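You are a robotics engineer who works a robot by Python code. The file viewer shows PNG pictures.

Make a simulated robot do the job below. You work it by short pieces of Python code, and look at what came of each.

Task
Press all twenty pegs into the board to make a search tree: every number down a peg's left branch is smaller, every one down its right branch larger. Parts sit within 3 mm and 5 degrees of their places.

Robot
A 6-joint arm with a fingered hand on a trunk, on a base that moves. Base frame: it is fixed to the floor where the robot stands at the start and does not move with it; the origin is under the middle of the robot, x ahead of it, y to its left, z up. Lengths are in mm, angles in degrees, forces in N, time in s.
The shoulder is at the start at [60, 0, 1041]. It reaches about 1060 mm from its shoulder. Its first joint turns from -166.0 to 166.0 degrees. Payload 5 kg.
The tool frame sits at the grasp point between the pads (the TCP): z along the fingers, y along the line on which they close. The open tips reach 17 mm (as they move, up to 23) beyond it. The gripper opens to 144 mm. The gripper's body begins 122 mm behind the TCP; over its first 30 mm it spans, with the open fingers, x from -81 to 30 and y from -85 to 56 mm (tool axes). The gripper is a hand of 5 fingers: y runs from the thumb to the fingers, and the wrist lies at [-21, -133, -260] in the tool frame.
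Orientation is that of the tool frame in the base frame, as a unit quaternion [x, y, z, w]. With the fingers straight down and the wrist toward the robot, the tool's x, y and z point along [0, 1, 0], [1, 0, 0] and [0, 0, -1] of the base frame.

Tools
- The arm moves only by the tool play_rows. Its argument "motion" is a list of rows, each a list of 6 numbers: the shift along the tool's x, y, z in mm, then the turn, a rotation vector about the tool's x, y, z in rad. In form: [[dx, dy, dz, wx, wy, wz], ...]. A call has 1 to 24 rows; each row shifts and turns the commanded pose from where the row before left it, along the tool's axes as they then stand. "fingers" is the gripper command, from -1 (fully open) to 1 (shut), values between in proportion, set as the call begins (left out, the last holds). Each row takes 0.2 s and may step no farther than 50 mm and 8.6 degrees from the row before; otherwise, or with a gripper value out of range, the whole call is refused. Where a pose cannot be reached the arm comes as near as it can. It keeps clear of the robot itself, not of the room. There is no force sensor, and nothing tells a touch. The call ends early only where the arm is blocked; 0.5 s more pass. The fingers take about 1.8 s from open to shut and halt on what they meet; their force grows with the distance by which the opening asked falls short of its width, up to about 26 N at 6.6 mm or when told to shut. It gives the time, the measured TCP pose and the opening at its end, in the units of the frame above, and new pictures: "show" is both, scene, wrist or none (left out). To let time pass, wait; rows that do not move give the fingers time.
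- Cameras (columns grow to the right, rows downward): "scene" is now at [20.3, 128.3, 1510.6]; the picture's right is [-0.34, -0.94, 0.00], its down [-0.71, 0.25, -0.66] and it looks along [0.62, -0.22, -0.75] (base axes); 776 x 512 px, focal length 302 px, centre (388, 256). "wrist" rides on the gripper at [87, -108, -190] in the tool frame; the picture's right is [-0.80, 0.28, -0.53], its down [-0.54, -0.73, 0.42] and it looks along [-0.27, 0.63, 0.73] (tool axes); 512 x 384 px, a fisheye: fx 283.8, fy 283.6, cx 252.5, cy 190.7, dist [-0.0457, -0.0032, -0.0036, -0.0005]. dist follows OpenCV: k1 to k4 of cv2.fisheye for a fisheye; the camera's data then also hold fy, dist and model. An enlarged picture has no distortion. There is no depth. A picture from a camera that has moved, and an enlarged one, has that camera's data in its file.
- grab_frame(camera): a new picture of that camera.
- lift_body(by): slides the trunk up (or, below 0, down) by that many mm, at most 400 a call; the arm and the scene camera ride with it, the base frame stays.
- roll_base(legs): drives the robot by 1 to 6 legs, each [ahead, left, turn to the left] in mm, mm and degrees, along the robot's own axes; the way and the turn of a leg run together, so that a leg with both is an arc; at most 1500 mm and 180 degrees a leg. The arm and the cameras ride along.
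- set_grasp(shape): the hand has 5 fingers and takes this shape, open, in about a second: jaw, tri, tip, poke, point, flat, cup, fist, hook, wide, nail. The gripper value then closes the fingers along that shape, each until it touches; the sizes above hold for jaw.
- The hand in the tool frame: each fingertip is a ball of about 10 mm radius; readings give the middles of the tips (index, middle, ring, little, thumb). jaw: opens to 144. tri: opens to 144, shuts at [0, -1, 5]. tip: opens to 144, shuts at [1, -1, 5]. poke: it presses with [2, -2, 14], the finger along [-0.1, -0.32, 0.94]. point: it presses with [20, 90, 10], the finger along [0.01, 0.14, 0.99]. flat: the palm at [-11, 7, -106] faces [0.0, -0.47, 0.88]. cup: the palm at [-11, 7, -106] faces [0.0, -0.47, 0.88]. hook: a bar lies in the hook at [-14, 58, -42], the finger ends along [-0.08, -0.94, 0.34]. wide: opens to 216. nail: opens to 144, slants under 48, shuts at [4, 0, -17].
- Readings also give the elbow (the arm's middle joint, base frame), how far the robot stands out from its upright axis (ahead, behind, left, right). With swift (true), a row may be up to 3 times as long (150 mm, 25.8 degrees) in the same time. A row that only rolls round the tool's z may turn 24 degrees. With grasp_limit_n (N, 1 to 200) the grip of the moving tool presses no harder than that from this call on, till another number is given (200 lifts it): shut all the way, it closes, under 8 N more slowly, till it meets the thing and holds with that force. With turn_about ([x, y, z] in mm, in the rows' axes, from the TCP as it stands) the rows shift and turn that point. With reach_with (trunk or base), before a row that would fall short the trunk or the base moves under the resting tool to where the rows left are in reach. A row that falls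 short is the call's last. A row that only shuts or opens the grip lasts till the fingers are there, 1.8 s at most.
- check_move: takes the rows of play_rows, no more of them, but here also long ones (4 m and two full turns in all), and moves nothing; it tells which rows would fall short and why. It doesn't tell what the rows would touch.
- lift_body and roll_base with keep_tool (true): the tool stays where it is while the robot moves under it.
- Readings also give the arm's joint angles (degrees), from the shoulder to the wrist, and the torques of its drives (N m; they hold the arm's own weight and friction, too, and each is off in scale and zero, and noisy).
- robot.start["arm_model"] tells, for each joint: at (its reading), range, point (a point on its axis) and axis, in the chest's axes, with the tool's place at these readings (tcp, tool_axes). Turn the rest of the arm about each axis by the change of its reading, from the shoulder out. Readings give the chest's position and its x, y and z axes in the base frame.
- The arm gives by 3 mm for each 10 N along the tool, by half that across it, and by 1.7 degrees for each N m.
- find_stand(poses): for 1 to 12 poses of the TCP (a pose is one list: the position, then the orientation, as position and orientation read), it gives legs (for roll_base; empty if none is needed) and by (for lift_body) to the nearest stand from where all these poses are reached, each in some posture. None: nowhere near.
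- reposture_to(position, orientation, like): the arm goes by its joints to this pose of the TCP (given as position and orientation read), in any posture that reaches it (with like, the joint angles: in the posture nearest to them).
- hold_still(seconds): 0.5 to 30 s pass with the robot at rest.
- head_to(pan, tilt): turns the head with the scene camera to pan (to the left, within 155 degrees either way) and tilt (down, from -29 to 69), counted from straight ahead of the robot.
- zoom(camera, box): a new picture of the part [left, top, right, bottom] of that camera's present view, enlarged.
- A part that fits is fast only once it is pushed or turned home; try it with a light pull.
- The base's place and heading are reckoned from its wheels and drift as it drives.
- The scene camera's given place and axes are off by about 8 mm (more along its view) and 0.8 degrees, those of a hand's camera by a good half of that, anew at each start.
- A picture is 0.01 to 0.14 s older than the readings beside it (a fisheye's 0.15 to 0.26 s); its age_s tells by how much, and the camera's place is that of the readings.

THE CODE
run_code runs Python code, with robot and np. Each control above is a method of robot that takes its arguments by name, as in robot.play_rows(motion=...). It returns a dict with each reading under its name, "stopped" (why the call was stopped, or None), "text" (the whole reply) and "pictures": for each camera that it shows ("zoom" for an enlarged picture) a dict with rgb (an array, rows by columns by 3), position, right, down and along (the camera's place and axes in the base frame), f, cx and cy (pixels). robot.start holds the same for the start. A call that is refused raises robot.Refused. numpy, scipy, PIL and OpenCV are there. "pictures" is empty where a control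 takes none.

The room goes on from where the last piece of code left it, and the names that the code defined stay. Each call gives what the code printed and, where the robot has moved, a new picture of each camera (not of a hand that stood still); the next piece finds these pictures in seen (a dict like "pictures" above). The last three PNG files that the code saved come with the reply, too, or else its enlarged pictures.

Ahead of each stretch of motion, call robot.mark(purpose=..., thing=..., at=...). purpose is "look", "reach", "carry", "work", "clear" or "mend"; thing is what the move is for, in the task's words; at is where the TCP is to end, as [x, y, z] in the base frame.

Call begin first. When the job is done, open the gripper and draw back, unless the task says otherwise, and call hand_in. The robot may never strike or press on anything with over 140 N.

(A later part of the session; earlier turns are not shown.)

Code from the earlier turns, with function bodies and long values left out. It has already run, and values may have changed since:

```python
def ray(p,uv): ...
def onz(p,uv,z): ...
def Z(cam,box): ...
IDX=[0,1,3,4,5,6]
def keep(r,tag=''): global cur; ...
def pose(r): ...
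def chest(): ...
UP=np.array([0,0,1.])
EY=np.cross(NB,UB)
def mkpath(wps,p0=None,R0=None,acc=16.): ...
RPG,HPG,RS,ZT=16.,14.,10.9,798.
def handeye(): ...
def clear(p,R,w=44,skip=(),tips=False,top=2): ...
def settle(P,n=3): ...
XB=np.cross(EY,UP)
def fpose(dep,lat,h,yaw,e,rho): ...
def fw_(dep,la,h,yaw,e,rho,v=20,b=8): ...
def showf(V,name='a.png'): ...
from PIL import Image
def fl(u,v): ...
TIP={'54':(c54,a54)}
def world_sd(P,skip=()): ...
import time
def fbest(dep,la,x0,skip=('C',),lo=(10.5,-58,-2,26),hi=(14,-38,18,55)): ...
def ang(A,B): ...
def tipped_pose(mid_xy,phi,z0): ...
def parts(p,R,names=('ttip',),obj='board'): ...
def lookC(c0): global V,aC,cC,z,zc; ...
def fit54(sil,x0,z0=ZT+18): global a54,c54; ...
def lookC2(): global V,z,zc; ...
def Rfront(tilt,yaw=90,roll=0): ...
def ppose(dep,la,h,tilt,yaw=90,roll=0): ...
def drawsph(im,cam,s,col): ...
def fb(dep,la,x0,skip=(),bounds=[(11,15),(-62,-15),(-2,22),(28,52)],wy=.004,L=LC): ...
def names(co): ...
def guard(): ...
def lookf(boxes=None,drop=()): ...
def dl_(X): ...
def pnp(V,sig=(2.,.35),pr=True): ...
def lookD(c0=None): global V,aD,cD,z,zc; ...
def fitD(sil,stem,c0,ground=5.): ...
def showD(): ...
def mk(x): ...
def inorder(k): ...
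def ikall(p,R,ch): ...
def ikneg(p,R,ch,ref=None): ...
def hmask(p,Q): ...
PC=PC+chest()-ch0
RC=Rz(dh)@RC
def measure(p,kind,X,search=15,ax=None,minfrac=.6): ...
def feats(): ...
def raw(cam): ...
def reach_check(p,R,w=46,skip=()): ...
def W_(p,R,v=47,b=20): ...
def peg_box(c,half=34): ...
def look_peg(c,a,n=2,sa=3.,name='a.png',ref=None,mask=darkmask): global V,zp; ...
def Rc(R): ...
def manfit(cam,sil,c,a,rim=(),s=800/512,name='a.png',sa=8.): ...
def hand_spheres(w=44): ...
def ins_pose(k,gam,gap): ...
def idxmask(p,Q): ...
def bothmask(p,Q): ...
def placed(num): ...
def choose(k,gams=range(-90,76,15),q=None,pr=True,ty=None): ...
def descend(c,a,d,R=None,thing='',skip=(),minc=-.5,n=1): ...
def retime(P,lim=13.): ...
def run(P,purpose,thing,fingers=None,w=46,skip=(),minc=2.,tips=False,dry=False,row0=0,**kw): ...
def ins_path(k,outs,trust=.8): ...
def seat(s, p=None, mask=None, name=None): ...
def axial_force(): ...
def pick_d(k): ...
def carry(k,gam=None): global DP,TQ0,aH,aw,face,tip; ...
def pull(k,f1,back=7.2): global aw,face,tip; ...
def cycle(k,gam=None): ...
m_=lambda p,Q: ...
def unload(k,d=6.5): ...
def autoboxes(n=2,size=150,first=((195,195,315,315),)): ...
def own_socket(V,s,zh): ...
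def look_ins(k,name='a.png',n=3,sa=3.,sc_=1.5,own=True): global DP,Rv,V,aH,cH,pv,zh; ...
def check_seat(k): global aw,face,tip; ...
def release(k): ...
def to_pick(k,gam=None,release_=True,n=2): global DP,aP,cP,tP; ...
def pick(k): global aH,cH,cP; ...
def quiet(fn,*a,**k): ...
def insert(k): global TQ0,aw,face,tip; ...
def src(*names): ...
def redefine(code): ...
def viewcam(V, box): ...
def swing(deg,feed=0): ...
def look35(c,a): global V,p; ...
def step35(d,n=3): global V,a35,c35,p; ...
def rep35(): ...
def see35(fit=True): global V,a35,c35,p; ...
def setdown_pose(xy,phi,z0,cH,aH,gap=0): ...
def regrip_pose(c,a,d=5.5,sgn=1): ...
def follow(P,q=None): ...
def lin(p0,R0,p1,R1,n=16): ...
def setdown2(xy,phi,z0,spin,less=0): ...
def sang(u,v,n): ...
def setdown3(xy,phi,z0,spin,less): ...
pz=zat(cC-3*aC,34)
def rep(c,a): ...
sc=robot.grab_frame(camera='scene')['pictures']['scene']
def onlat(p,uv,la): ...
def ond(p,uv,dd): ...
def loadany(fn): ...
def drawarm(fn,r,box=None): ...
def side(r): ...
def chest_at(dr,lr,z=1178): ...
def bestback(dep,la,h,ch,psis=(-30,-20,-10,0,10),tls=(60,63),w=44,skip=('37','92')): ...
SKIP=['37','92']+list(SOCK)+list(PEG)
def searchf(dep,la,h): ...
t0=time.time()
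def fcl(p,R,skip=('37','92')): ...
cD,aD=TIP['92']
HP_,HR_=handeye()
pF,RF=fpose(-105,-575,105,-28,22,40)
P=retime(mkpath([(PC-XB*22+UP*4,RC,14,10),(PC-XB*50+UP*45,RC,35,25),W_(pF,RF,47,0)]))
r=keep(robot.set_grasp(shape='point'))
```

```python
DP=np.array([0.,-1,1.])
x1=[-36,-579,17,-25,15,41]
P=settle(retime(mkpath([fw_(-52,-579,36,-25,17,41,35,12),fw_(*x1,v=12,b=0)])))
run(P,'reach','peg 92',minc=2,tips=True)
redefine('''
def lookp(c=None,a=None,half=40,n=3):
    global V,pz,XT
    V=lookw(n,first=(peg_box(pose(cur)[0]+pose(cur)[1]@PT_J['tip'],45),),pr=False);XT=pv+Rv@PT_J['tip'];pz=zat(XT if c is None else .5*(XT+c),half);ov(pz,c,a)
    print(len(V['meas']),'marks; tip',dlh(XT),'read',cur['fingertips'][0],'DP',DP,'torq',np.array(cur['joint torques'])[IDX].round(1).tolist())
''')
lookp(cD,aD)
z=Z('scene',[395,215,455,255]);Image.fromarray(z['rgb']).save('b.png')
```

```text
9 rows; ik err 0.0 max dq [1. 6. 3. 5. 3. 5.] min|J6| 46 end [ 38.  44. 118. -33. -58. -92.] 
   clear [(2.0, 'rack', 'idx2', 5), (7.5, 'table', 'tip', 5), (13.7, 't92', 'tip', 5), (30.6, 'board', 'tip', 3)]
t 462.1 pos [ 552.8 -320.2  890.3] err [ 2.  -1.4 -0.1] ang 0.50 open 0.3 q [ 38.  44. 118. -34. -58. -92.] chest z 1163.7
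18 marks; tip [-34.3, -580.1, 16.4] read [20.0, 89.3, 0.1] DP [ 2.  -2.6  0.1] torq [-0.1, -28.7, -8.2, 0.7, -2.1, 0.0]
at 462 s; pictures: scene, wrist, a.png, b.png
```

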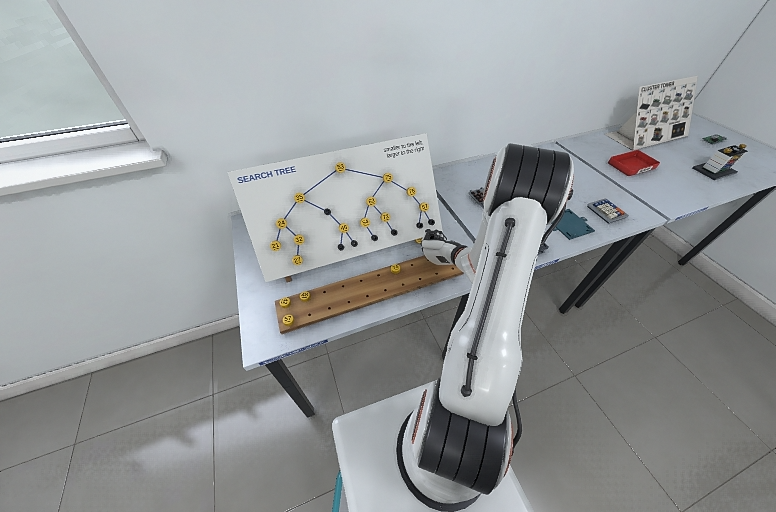

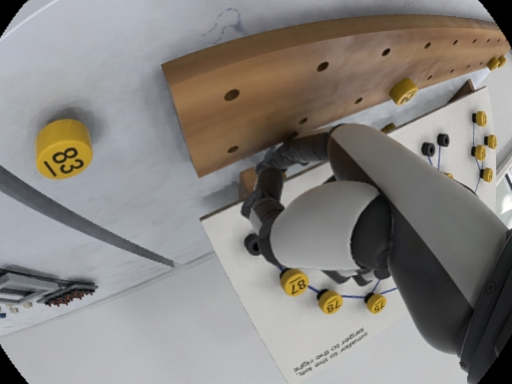

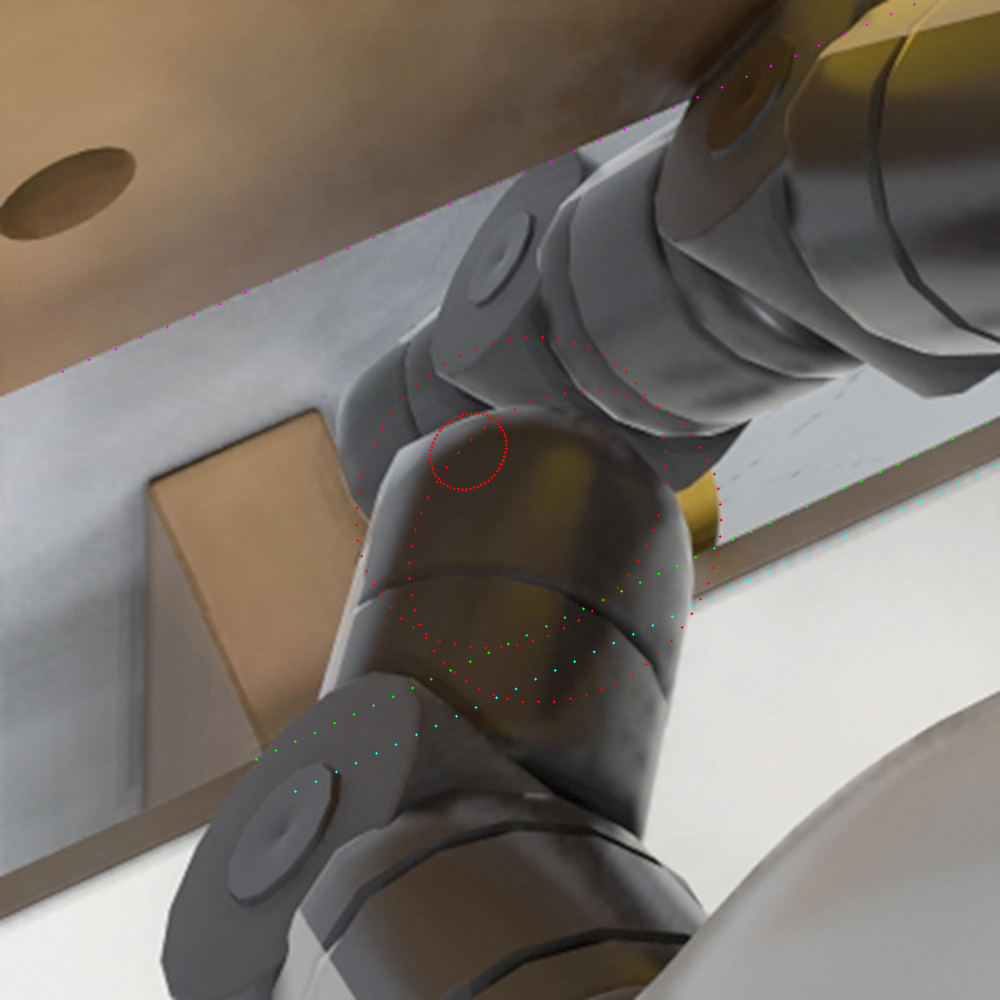

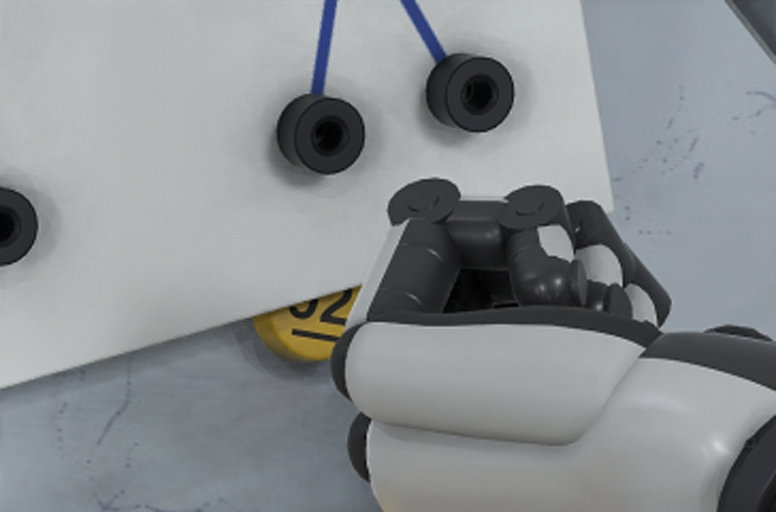

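```python
XS=[[-25,-577,14.2,-22,14,41],[-16,-571,13,-19,13,41],[-10,-561,12.8,-17,12.5,41],[-8,-549,12.8,-16,12,41]]
P=settle(mkpath([fw_(*x,v=5,b=4) for x in XS]),2)
run(P,'work','peg 92',minc=0,tips=True,skip=['92'])
lookp(cD,aD)
z=Z('scene',[395,215,455,255]);Image.fromarray(z['rgb']).save('b.png')
```

```text
14 rows; ik err 0.0 max dq [0. 1. 1. 1. 1. 0.] min|J6| 58 end [ 38.  48. 112. -40. -63. -90.] 
   clear [(1.5, 'rack', 'idx2', 0), (2.5, 'gusR', 'tip', 5), (3.3, 'table', 'tip', 9), (5.6, 'board', 'tip', 11)]
t 465.0 pos [ 582.  -287.3  886.7] err [ 2.1  0.8 -0.3] ang 0.85 open 136.5 q [ 38.  48. 113. -41. -62. -89.] chest z 1163.7
17 marks; tip [-9.5, -547.5, 13.4] read [18.4, 88.8, 0.5] DP [ 1.4 -1.4  0.7] torq [0.4, -29.0, -8.6, 0.8, -2.2, 0.1]
at 465 s; pictures: scene, wrist, a.png, b.png
```

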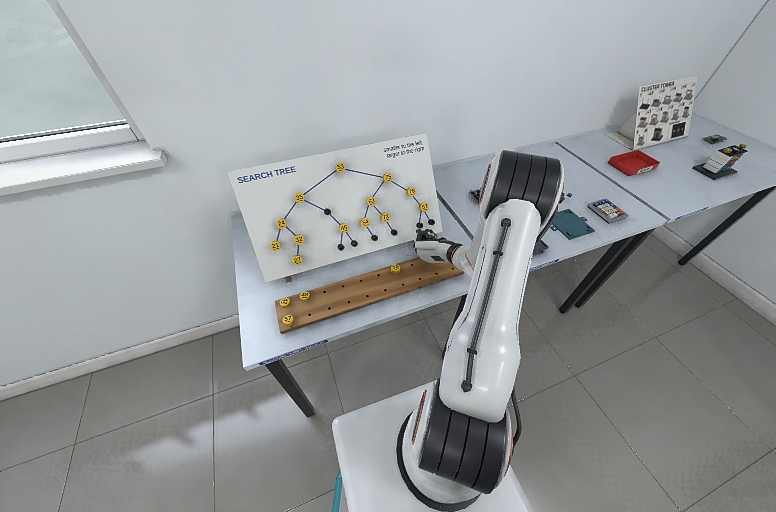

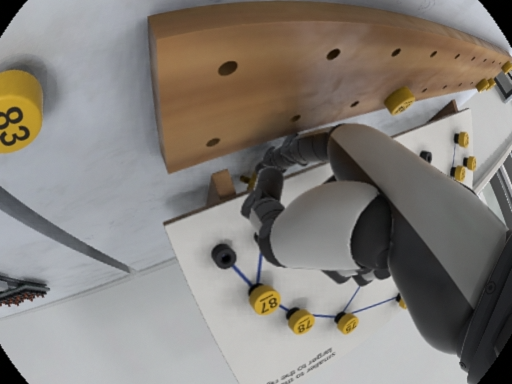

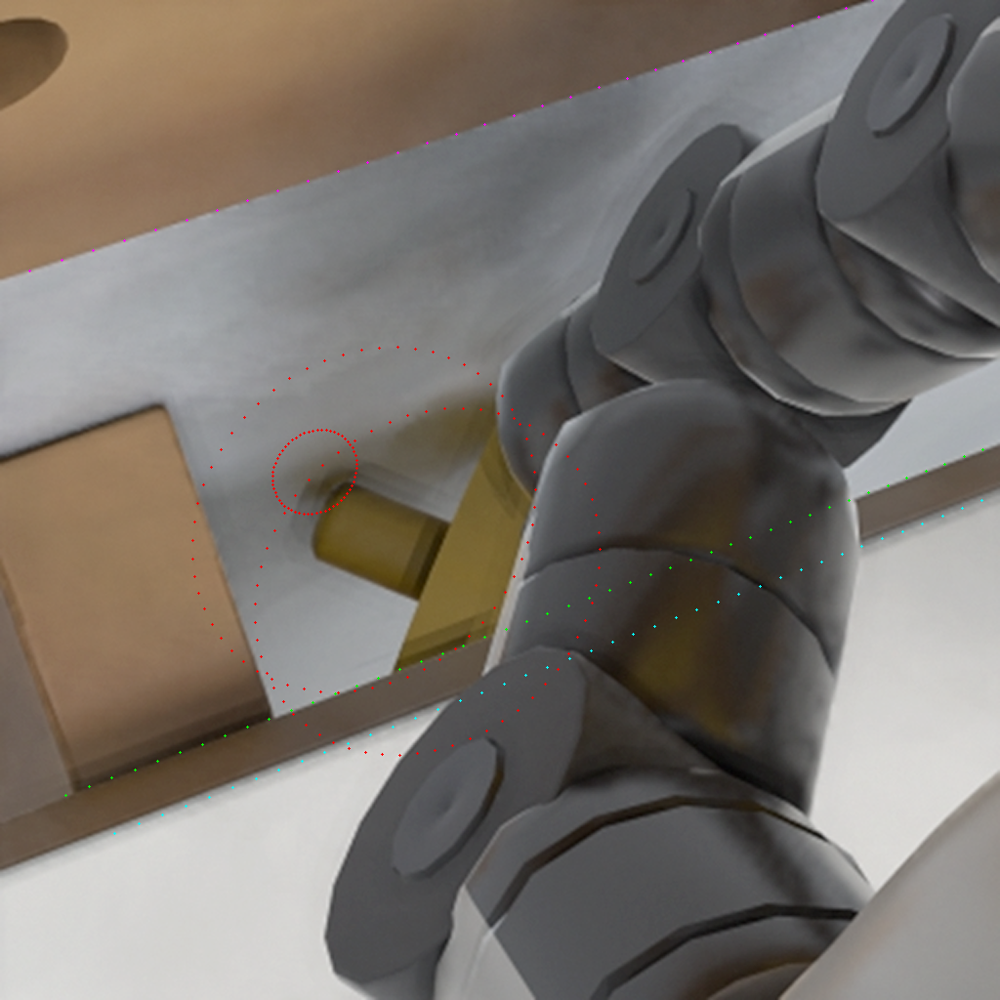

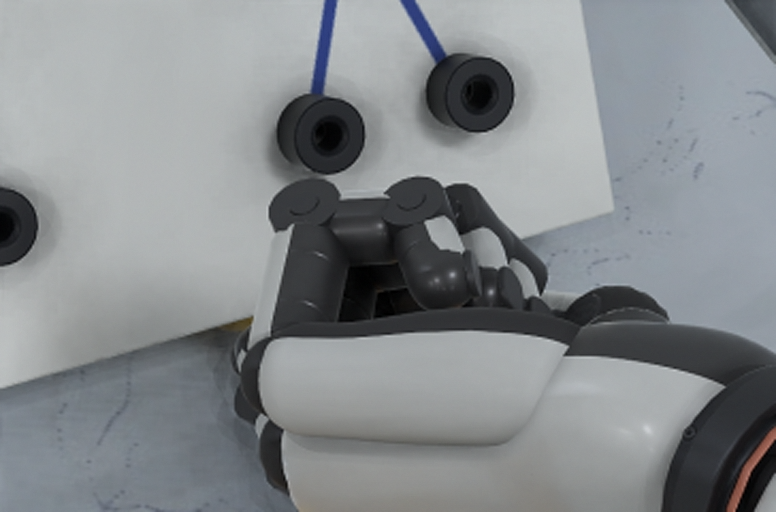

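```python
redefine('''
def tp_(x):
    m=D3(x[0],x[1],0);return tipped_pose(m[:2],np.radians(180-x[2]+YAW0),ZT)
def tfit(cam,head,stem,x0,s=1000/512):
    head=np.array(head,float).reshape(-1,2)/s;stem=np.array(stem,float).reshape(-1,2)/s
    def f(x):
        c,a=tp_(x);return np.r_[polydist(head,proj(cam,head_pts(c,a))) if len(head) else [],polydist(stem,proj(cam,stem_pts(c,a))) if len(stem) else [],(x-x0)/[15,15,40]]
    r=least_squares(f,np.array(x0,float));c,a=tp_(r.x);print('mid d,lat,roll',r.x.round(1),r.fun.round(1),'sd',np.sqrt(np.diag(np.linalg.inv(r.jac.T@r.jac))).round(1),'face',dlh(c),'tip',dlh(c-26*a));ov(cam,c,a);return c,a,r.x
''')
cD,aD,xD=tfit(pz,[(495,432),(470,485),(398,662)],[(350,483),(400,502),(325,500),(314,535),(322,558),(380,582)],[16,-549,80])
```

```text
mid d,lat,roll [  24.  -548.4   83.9] [-0.5  0.2  0.1 -2.  -1.2  0.9 -0.5 -1.7 -1.6  0.5  0.   0.1] sd [0.3 0.2 1. ] face [23.5, -543.6, 21.1] tip [25.4, -561.4, 2.2]
at 465 s; pictures: a.png
```

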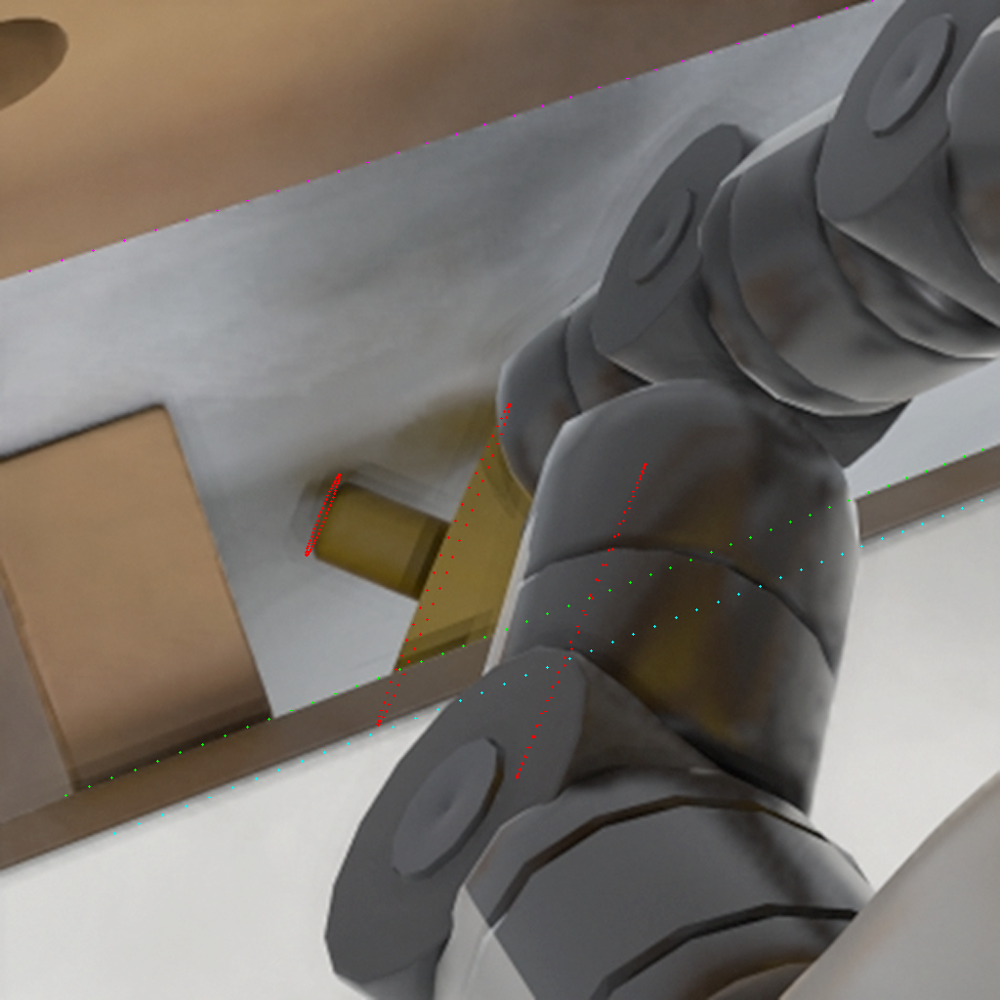

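```python
TIP['92']=(cD,aD)
XS=[];x0=[12.8,12,41]
for dep,la,yw in((-9,-562,-14),(0,-569,-12),(12,-569.5,-11),(22,-569.5,-10),(31,-569,-10),(31,-545,-10),(31,-515,-10),(31,-490,-10)):
    x=fplan(dep,la,yw,x0,wy=.05);x0=[12.3,x[4],x[5]];XS.append(x)
```

```text
-9 -562 [ 14.3 -14.   15.6  41.3] [(4.8, 'table', 'tip'), (4.9, 'board', 'tip'), (9.3, 'rack', 'idx3'), (10.0, 'gusR', 'tip')] cam [-253.2, -684.3, 110.9] [ 39.  48. 109. -51. -58. -83.] 0
0 -569 [ 12.8 -12.   13.2  41.7] [(3.0, 'gusR', 'tip'), (3.3, 'board', 'tip'), (3.3, 'table', 'tip'), (8.3, 'rack', 'idx3')] cam [-243.3, -698.9, 101.4] [ 40.  50. 106. -51. -61. -83.] 0
12 -569.5 [ 11.8 -11.    9.5  43.1] [(2.1, 'board', 'tip'), (2.3, 'table', 'tip'), (2.5, 'gusR', 'tip'), (6.2, 'rack', 'idx3')] cam [-233.2, -701.7, 91.2] [ 40.  53. 104. -48. -65. -87.] 0
22 -569.5 [ 11.5 -10.    6.9  46.5] [(1.7, 'board', 'idx2'), (2.0, 'table', 'tip'), (2.5, 'gusR', 'tip'), (4.9, 'rack', 'idx3')] cam [-222.6, -702.7, 91.2] [ 39.  54. 103. -46. -66. -92.] 0
31 -569 [ 14.6 -11.3   2.5  68.8] [(-0.2, 'board', 'idx2'), (3.0, 'gusR', 'tip'), (4.4, 'rack', 'idx3'), (5.1, 'table', 'tip')] cam [-212.5, -663.9, 139.6] [  33.   50.  110.  -30.  -59. -125.] 0
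31 -545 [ 14.1 -10.5   2.5  78.1] [(0.3, 'board', 'idx2'), (4.3, 'rack', 'idx3'), (4.6, 'table', 'tip'), (9.9, 'sRRRL', 'ttip')] cam [-206.6, -622.9, 160.4] [  27.   48.  115.  -21.  -56. -140.] 0
31 -515 [ 13.9 -10.5   2.6  83.4] [(0.5, 'board', 'idx2'), (4.3, 'rack', 'idx3'), (4.4, 'table', 'tip'), (10.2, 'sRLRR', 'mid')] cam [-203.6, -580.4, 170.8] [  22.   46.  118.  -11.  -56. -150.] 0
31 -490 [ 13.9 -10.5   2.8  83.8] [(0.4, 'board', 'idx2'), (4.4, 'table', 'tip'), (4.6, 'rack', 'idx3'), (5.3, '74', 'back')] cam [-202.8, -554.6, 172.2] [  19.   46.  119.   -7.  -56. -152.] 0
at 465 s; pictures: none, as the robot has not moved
```

```python
for la in(-569,-490):
  for x in([29,la,11.5,-12,6,34],[29,la,11.5,-12,6,44],[29,la,11.8,-12,5,54],[28,la,12,-10,5,50],[30,la,11.6,-14,5.5,38]):
    p_,R_=fpose(*x);print(x,fcl(p_,R_)[:5],dlh(p_+R_@HP_))
```

```text
[29, -569, 11.5, -12, 6, 34] [(0.9, 'board', 'ttip'), (2.0, 'table', 'tip'), (3.0, 'gusR', 'tip'), (3.1, 'rack', 'idx3'), (9.8, '83', 'cam')] [-226.7, -699.8, 49.3]
[29, -569, 11.5, -12, 6, 44] [(-1.0, 'board', 'ttip'), (2.0, 'table', 'tip'), (3.0, 'gusR', 'tip'), (4.9, 'rack', 'idx3'), (8.8, 'sRRRL', 'mid')] [-222.4, -695.4, 80.3]
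[29, -569, 11.8, -12, 5, 54] [(-0.1, 'board', 'ttip'), (2.3, 'table', 'tip'), (3.0, 'gusR', 'tip'), (4.7, 'rack', 'idx3'), (8.9, 'sRRRL', 'mid')] [-218.8, -685.3, 106.5]
[28, -569, 12, -10, 5, 50] [(-0.2, 'board', 'ttip'), (2.5, 'table', 'tip'), (3.0, 'gusR', 'tip'), (4.1, 'rack', 'idx3'), (9.8, 'sRRRL', 'mid')] [-217.4, -698.5, 95.1]
[30, -569, 11.6, -14, 5.5, 38] [(-0.2, 'board', 'ttip'), (2.1, 'table', 'tip'), (3.0, 'gusR', 'tip'), (3.3, 'rack', 'idx3'), (10.0, 'sRRRL', 'mid')] [-228.9, -689.6, 60.0]
[29, -490, 11.5, -12, 6, 34] [(0.9, 'board', 'ttip'), (2.0, 'table', 'tip'), (3.1, 'rack', 'idx3'), (21.2, 'sRLRR', 'ring'), (28.0, '74', 'mid')] [-226.7, -620.8, 49.3]
[29, -490, 11.5, -12, 6, 44] [(-1.0, 'board', 'ttip'), (2.0, 'table', 'tip'), (4.9, 'rack', 'idx3'), (15.6, 'sRLRR', 'mid'), (24.7, '74', 'mid')] [-222.4, -616.4, 80.3]
[29, -490, 11.8, -12, 5, 54] [(-0.1, 'board', 'ttip'), (2.3, 'table', 'tip'), (4.7, 'rack', 'idx3'), (10.5, 'sRLRR', 'mid'), (19.8, '74', 'mid')] [-218.8, -606.3, 106.5]
[28, -490, 12, -10, 5, 50] [(-0.2, 'board', 'ttip'), (2.5, 'table', 'tip'), (4.1, 'rack', 'idx3'), (14.4, 'sRLRR', 'mid'), (22.7, '74', 'mid')] [-217.4, -619.5, 95.1]
[30, -490, 11.6, -14, 5.5, 38] [(-0.2, 'board', 'ttip'), (2.1, 'table', 'tip'), (3.3, 'rack', 'idx3'), (18.1, 'sRLRR', 'ring'), (23.5, '74', 'back')] [-228.9, -610.6, 60.0]
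at 465 s; pictures: none, as the robot has not moved
```

```python
XS=[[-8,-564,13.2,-14,12.5,40],[1,-569,12.6,-13,11,39],[14,-569.5,12,-13,8,38],[28.5,-568.5,11.8,-13,5.8,37],[29,-550,11.8,-13,5.8,37],[29,-535,11.8,-13,5.8,37]]
P=settle(mkpath([fw_(*x,v=7,b=5) for x in XS]),2)
run(P,'work','peg 92',minc=-.6,tips=True,skip=['92'])
lookp(cD+EY*33,aD)
```

```text
16 rows; ik err 0.0 max dq [1. 1. 2. 2. 1. 2.] min|J6| 62 end [ 37.  55. 106. -36. -73. -87.] 
   clear [(0.5, 'board', 'ttip', 11), (2.3, 'table', 'tip', 8), (2.6, 'gusR', 'tip', 6), (3.6, 'rack', 'idx3', 9)]
t 468.5 pos [ 612.6 -277.1  880.6] err [2.  0.9 0.1] ang 0.74 open 136.5 q [ 37.  55. 106. -37. -72. -87.] chest z 1163.7
12 marks; tip [28.3, -534.7, 11.1] read [18.4, 88.8, 0.5] DP [ 1.6 -1.6 -0. ] torq [0.0, -30.6, -7.8, 0.8, -2.4, 0.1]
at 469 s; pictures: scene, wrist, a.png
```

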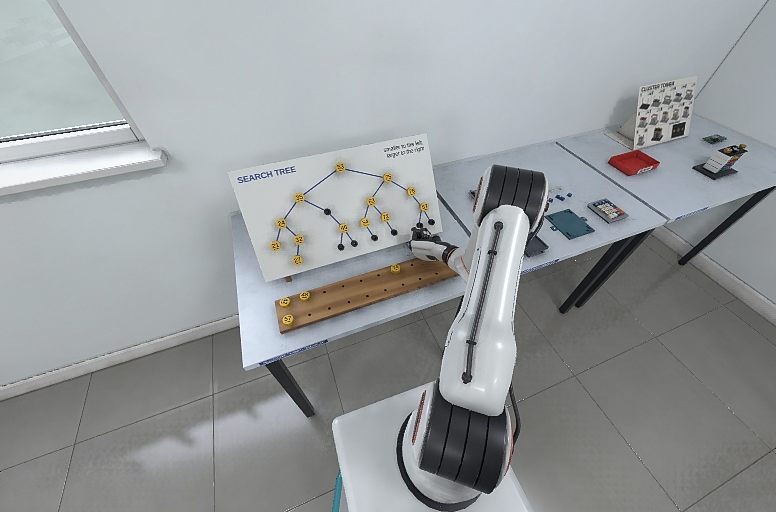

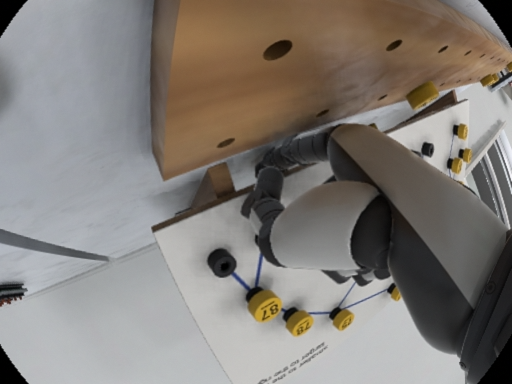

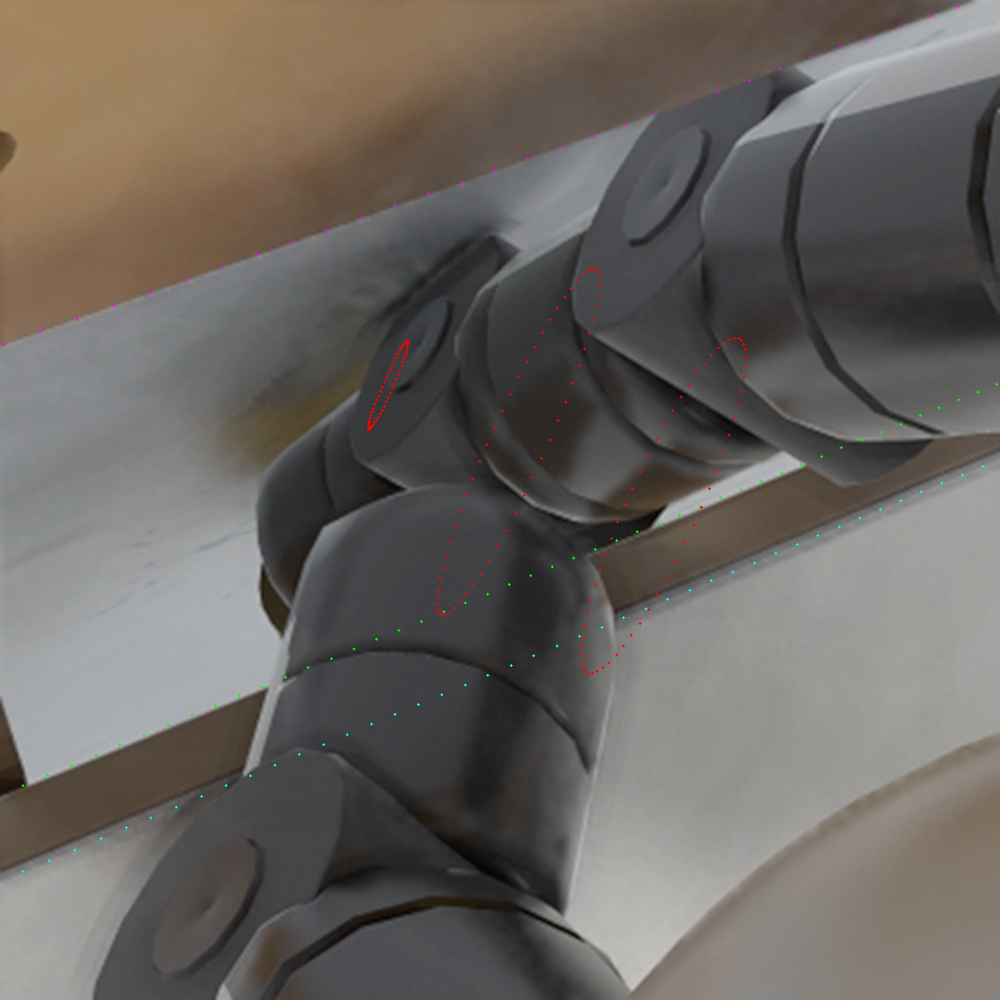

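```python
robot.mark(purpose='look',thing='floor at the left end of the table',at=PC.round(1).tolist())
r=keep(robot.head_to(pan=55,tilt=66));sL=r['pictures']['scene']
Image.fromarray(sL['rgb']).resize((1552,1024),Image.BICUBIC).save('a.png');print({k:v for k,v in sL.items() if k!='rgb'})
```

```text
{'position': array([-137.4,  206.7, 1612.2]), 'right': array([ 0.8, -0.6, -0. ]), 'down': array([-0.5, -0.7, -0.4]), 'along': array([ 0.2,  0.3, -0.9]), 'f': 302.1, 'cx': 388.0, 'cy': 256.0, 'age_s': 0.023}
at 470 s; pictures: scene, wrist, a.png
```

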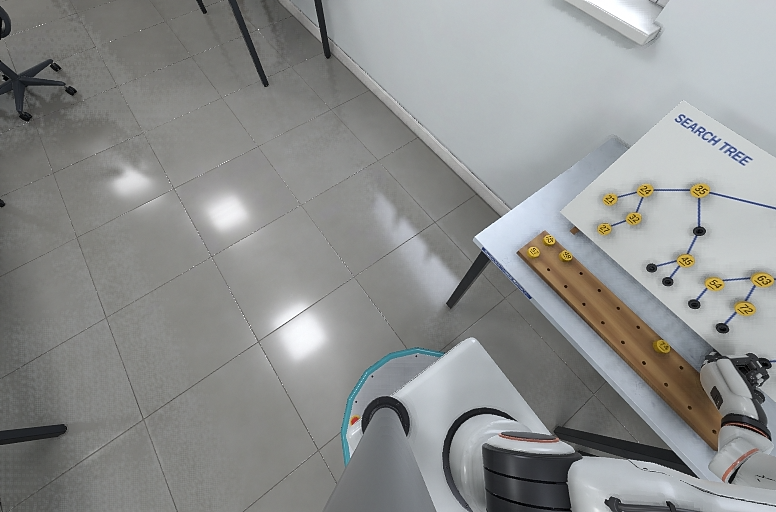

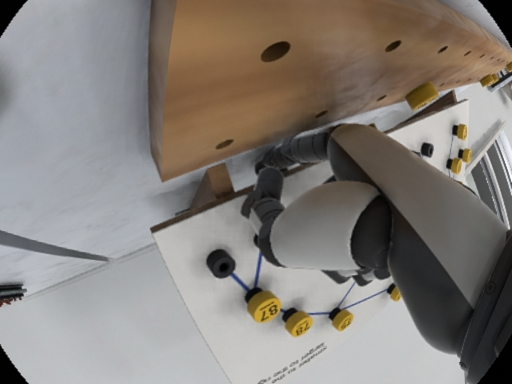

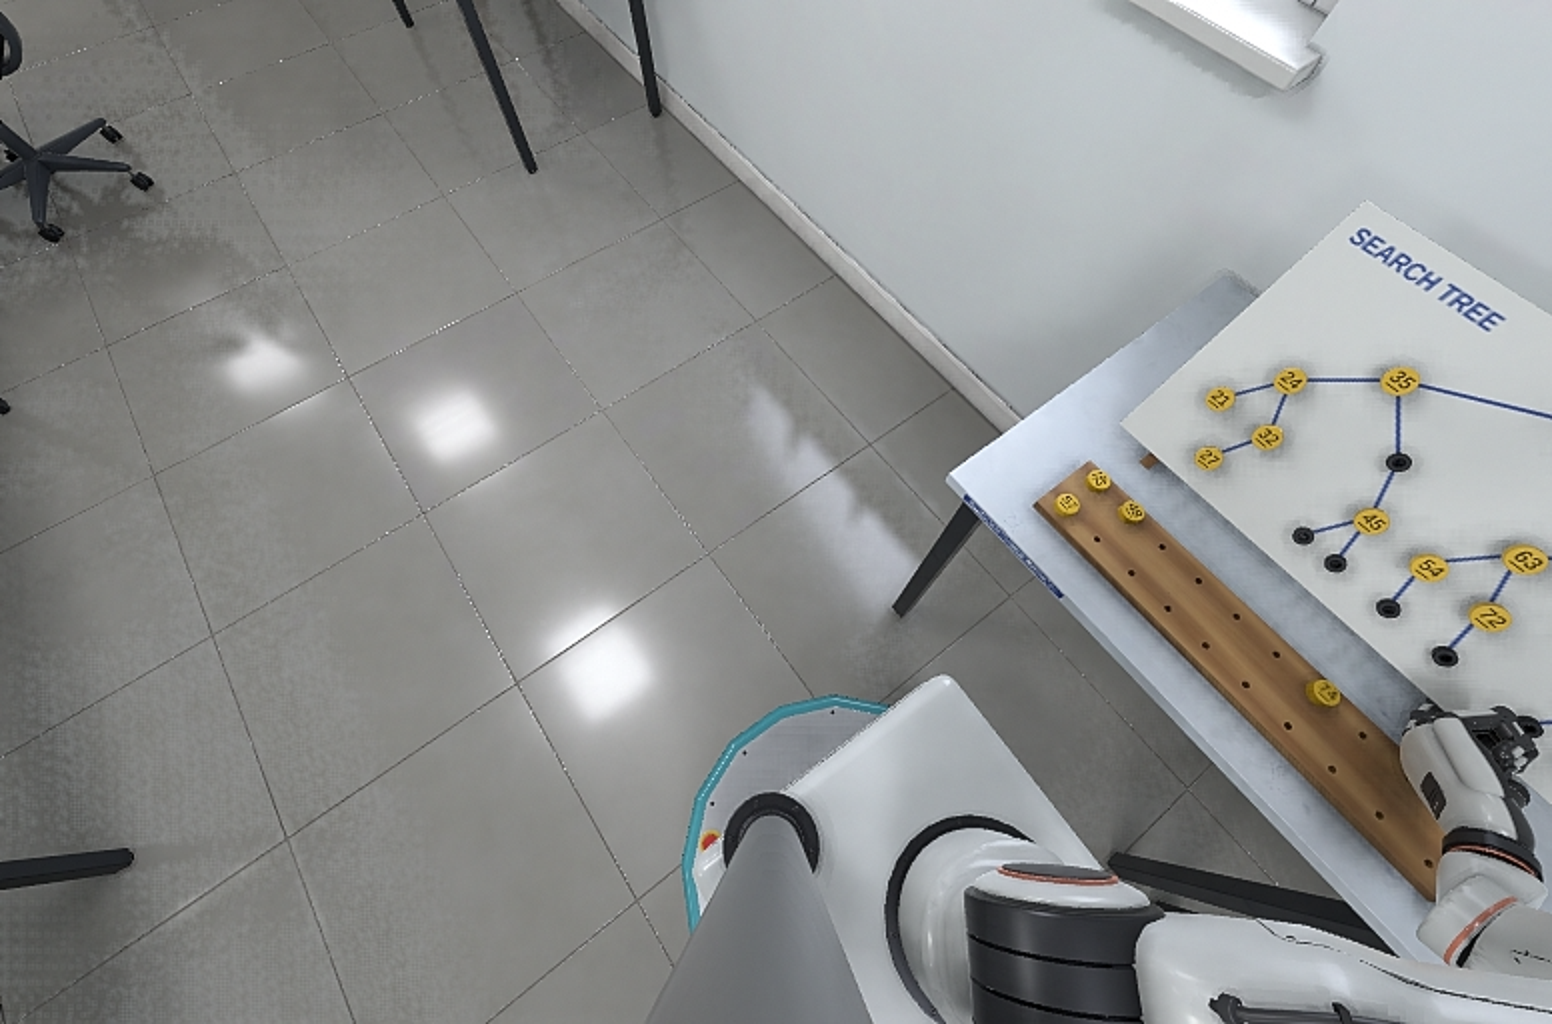

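```python
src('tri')
def tri2(p1,u1,p2,u2):
    o1,d1=ray(p1,np.array(u1)/2);o2,d2=ray(p2,np.array(u2)/2);t=np.linalg.lstsq(np.stack([d1,-d2],1),o2-o1,rcond=None)[0];a,b=o1+d1*t[0],o2+d2*t[1];return (a+b)/2,np.linalg.norm(a-b)
chp=np.array(cur['chest position'])
X,e=tri2(sc,(668,838),sL,(946,676));print('plate corner',X-chp,e)
for z_ in(-150,-171,-190):
    print(z_,[ (onz(sc,np.array(uv)/2,chp[2]+z_)-chp)[:2].round().tolist() for uv in((668,838),(850,770),(1030,950),(1065,1020),(690,1020))],[(onz(sL,np.array(uv)/2,chp[2]+z_)-chp)[:2].round().tolist() for uv in((946,676),(790,790),(1105,865),(772,845))])
X,e=tri2(sc,(327,328),sL,(1287,88));print('sill front corner low',dlh(X),e)
X,e=tri2(sc,(325,297),sL,(1315,42));print('sill back corner',dlh(X),e)
for n_,uv,z_ in(('front left',(947,475),ZT),('back left',(1225,270),ZT),('leg foot',(897,612),0),('floor wall',(1010,432),0),('floor wall',(740,182),0),('board top',(1367,202),ZT+326),('base rim',(830,697),330),('base rim',(685,860),330)):
    X=onz(sL,np.array(uv)/2,z_);print(n_,X.round(),dlh(X))
```

```text
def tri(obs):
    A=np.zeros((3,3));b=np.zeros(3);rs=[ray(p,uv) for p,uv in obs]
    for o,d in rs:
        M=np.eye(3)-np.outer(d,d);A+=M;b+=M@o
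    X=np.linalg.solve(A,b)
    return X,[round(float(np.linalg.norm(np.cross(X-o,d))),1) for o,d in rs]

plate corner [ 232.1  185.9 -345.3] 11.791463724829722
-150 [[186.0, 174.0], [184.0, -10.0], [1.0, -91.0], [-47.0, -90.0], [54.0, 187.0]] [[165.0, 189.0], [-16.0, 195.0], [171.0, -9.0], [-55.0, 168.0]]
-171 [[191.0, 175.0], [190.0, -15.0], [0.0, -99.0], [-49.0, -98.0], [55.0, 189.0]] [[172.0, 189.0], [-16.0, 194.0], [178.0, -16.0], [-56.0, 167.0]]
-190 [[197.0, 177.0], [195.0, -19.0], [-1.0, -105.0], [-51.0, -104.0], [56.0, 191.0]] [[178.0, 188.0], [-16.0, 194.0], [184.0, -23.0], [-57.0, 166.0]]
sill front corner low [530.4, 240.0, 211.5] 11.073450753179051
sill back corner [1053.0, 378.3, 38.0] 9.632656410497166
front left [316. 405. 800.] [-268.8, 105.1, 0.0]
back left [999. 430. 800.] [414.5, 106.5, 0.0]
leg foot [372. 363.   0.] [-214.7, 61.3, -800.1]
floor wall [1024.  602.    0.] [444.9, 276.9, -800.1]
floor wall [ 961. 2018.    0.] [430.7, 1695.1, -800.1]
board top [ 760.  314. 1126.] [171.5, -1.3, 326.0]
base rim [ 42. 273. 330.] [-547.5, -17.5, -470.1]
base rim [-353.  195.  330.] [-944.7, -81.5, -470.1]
at 470 s; pictures: none, as the robot has not moved
```

```python
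XS=[[29,-543,11.7,-15,5.8,33],[35,-543,11.4,-18,5.8,27.5],[35.5,-525,11.4,-18,5.8,27.5],[35.5,-484,11.4,-18,5.8,27.5]]
for x in XS:p_,R_=fpose(*x);print(x,fcl(p_,R_)[:5],dlh(p_+R_@HP_))
P=settle(mkpath([fw_(*x,v=7,b=3) for x in XS]),2)
run(P,'work','peg 92',minc=-1,tips=True,skip=['92'])
lookp(D3(58,-505,20),aD)
```

```text
[29, -543, 11.7, -15, 5.8, 33] [(0.9, 'board', 'idx2'), (2.2, 'table', 'tip'), (2.9, 'rack', 'idx3'), (14.4, 'gusR', 'ttip'), (17.1, 'sRRRL', 'mid')] [-233.7, -660.3, 45.6]
[35, -543, 11.4, -18, 5.8, 27.5] [(0.4, 'board', 'idx2'), (1.9, 'table', 'tip'), (2.9, 'rack', 'idx3'), (11.0, 'gusR', 'ttip'), (13.9, 'sRRRL', 'mid')] [-235.2, -646.1, 27.9]
[35.5, -525, 11.4, -18, 5.8, 27.5] [(0.3, 'board', 'idx2'), (1.9, 'table', 'tip'), (3.0, 'rack', 'idx3'), (21.4, 'gusR', 'ttip'), (23.4, 'sRRRL', 'mid')] [-234.7, -628.1, 27.9]
[35.5, -484, 11.4, -18, 5.8, 27.5] [(0.3, 'board', 'idx2'), (1.9, 'table', 'tip'), (3.0, 'rack', 'idx3'), (14.5, '74', 'back'), (15.3, 'sRLRR', 'ring')] [-234.7, -587.1, 27.9]
20 rows; ik err 0.0 max dq [1. 1. 1. 1. 1. 1.] min|J6| 72 end [ 31.  56. 112. -20. -80. -83.] 
   clear [(0.3, 'board', 'idx2', 9), (1.7, 'table', 'tip', 0), (2.8, 'rack', 'idx3', 0)]
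t 474.4 pos [ 607.  -233.5  869.9] err [ 0.5  0.6 -0.4] ang 0.84 open 136.5 q [ 31.  56. 112. -21. -80. -83.] chest z 1163.7
9 marks; tip [33.5, -483.6, 10.9] read [19.6, 88.6, 0.2] DP [ 0.8 -1.3 -0. ] torq [-0.9, -31.2, -8.5, 0.3, -3.0, 0.1]
at 474 s; pictures: scene, wrist, a.png
```

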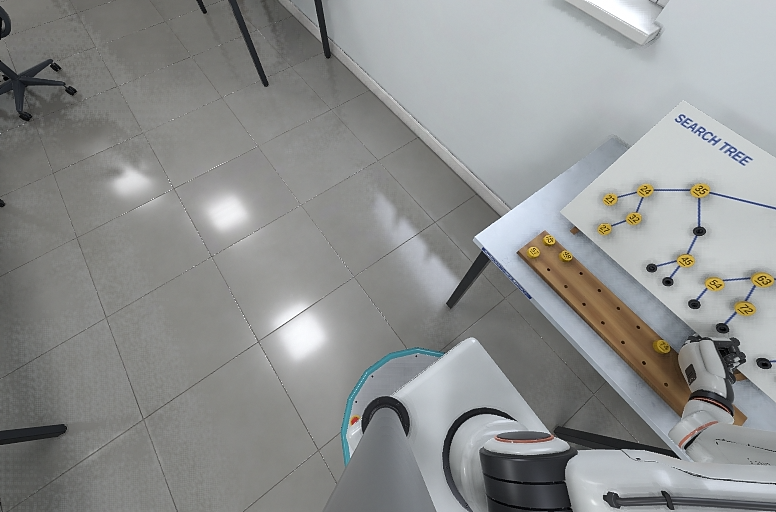

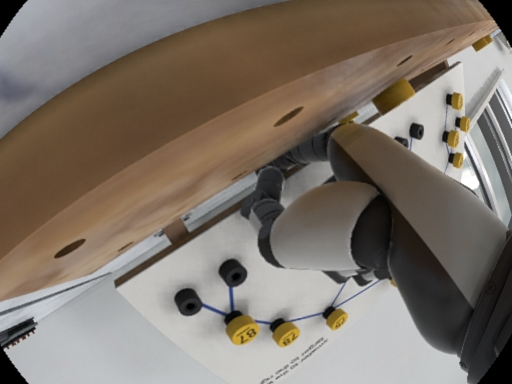

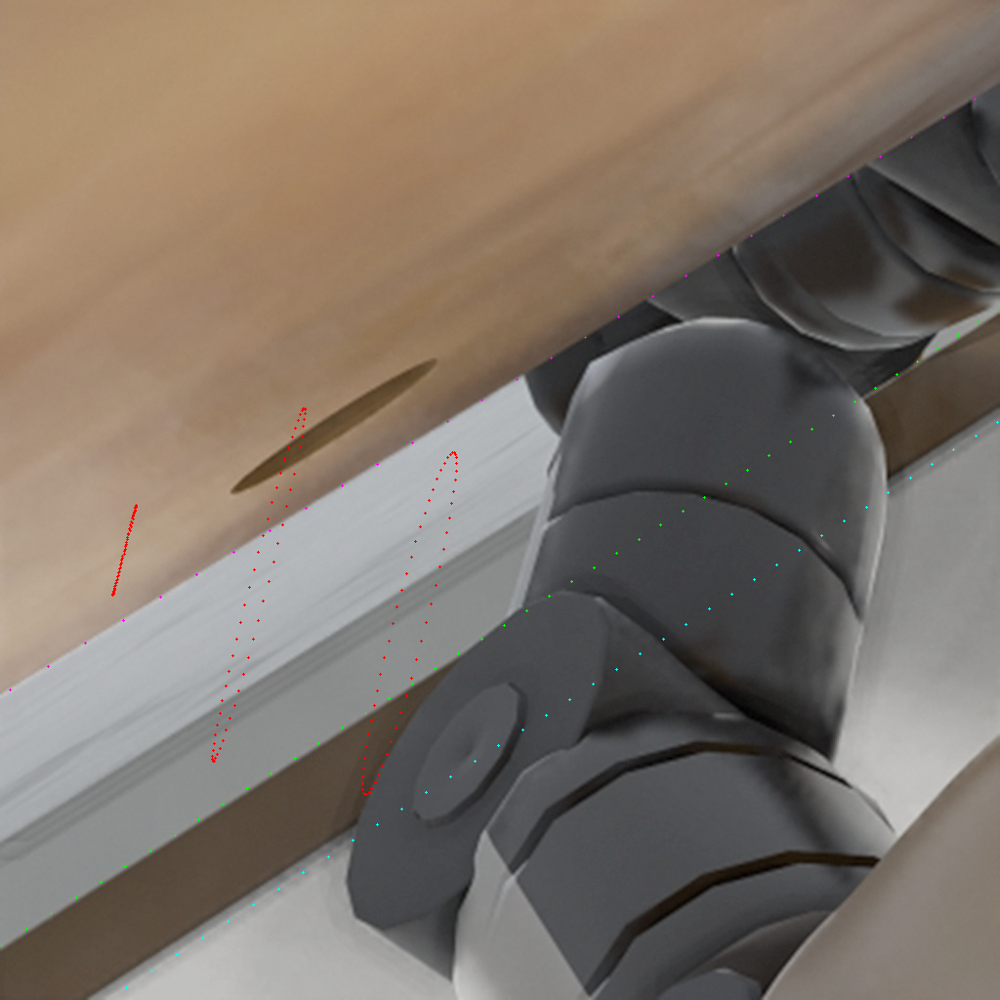

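```python
XS=[[20,-482,11.8,-16,7,30],[4,-476,12.6,-14,10,33],[-2,-468,13,-13,11,34]]
for x in XS:p_,R_=fpose(*x);print(x,fcl(p_,R_)[:5],dlh(p_+R_@HP_))
P=settle(mkpath([fw_(*x,v=9,b=4) for x in XS]),2)
run(P,'reach','peg 92',minc=-1,tips=True,skip=['92'])
lookp(D3(45,-465,20),aD)
```

```text
[20, -482, 11.8, -16, 7, 30] [(1.4, 'board', 'idx2'), (2.3, 'table', 'tip'), (2.8, 'rack', 'idx3'), (12.3, '74', 'idx3'), (25.9, 'sRLRR', 'mid')] [-245.2, -595.0, 40.9]
[4, -476, 12.6, -14, 10, 33] [(2.5, 'board', 'tip'), (3.1, 'table', 'tip'), (4.3, 'rack', 'idx3'), (10.3, '74', 'idx3'), (34.4, 'sRLRR', 'mid')] [-253.6, -598.7, 62.7]
[-2, -468, 13, -13, 11, 34] [(3.3, 'board', 'tip'), (3.5, 'table', 'tip'), (4.4, 'rack', 'idx3'), (5.5, '74', 'idx3'), (37.3, 'sRLRR', 'mid')] [-255.9, -595.3, 70.1]
9 rows; ik err 0.0 max dq [1. 1. 1. 2. 2. 1.] min|J6| 71 end [ 33.  49. 117. -32. -71. -87.] 
   clear [(0.7, 'board', 'idx2', 0), (2.1, 'table', 'tip', 0), (2.7, 'rack', 'idx3', 1)]
t 476.3 pos [ 584.3 -216.7  879.2] err [ 1.4  0.1 -1. ] ang 0.58 open 136.5 q [ 33.  49. 117. -33. -71. -86.] chest z 1163.7
13 marks; tip [-2.7, -469.6, 12.9] read [19.6, 88.6, 0.2] DP [ 0.7 -3.4 -0.4] torq [0.5, -29.4, -6.9, 0.6, -2.3, 0.1]
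at 476 s; pictures: scene, wrist, a.png
```

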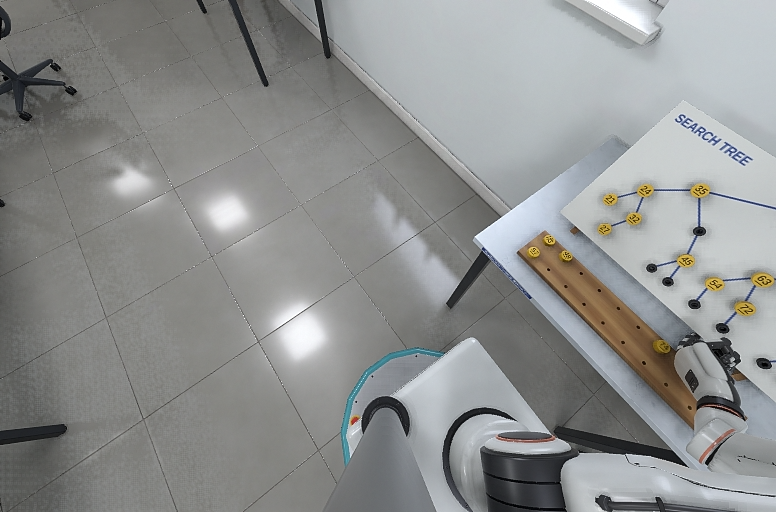

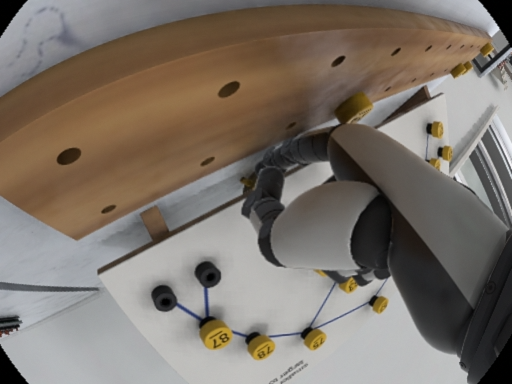

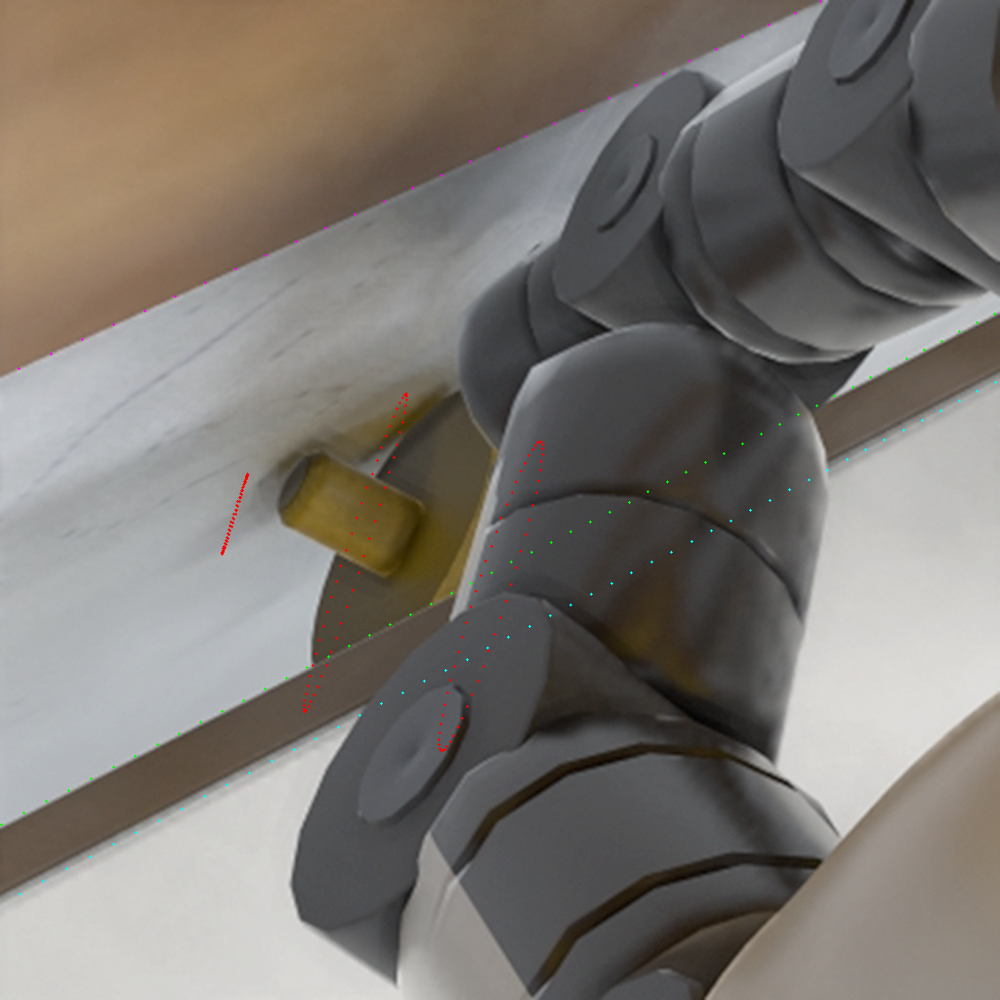

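```python
cD,aD,xD=tfit(pz,[(455,393),(420,425),(385,470),(335,560),(318,610),(312,655)],[(320,452),(365,474),(295,468),(279,500),(283,520),(325,545)],[55,-465,115]);TIP['92']=(cD,aD)
```

```text
mid d,lat,roll [  47.3 -465.3  111.2] [ 1.2 -1.1 -1.5 -0.2  0.4  1.  -0.4 -0.6  0.3  0.8 -0.5 -0.9 -0.5 -0.  -0.1] sd [0.4 0.1 0.7] face [49.0, -460.8, 21.1] tip [42.5, -477.5, 2.2]
at 476 s; pictures: a.png
```

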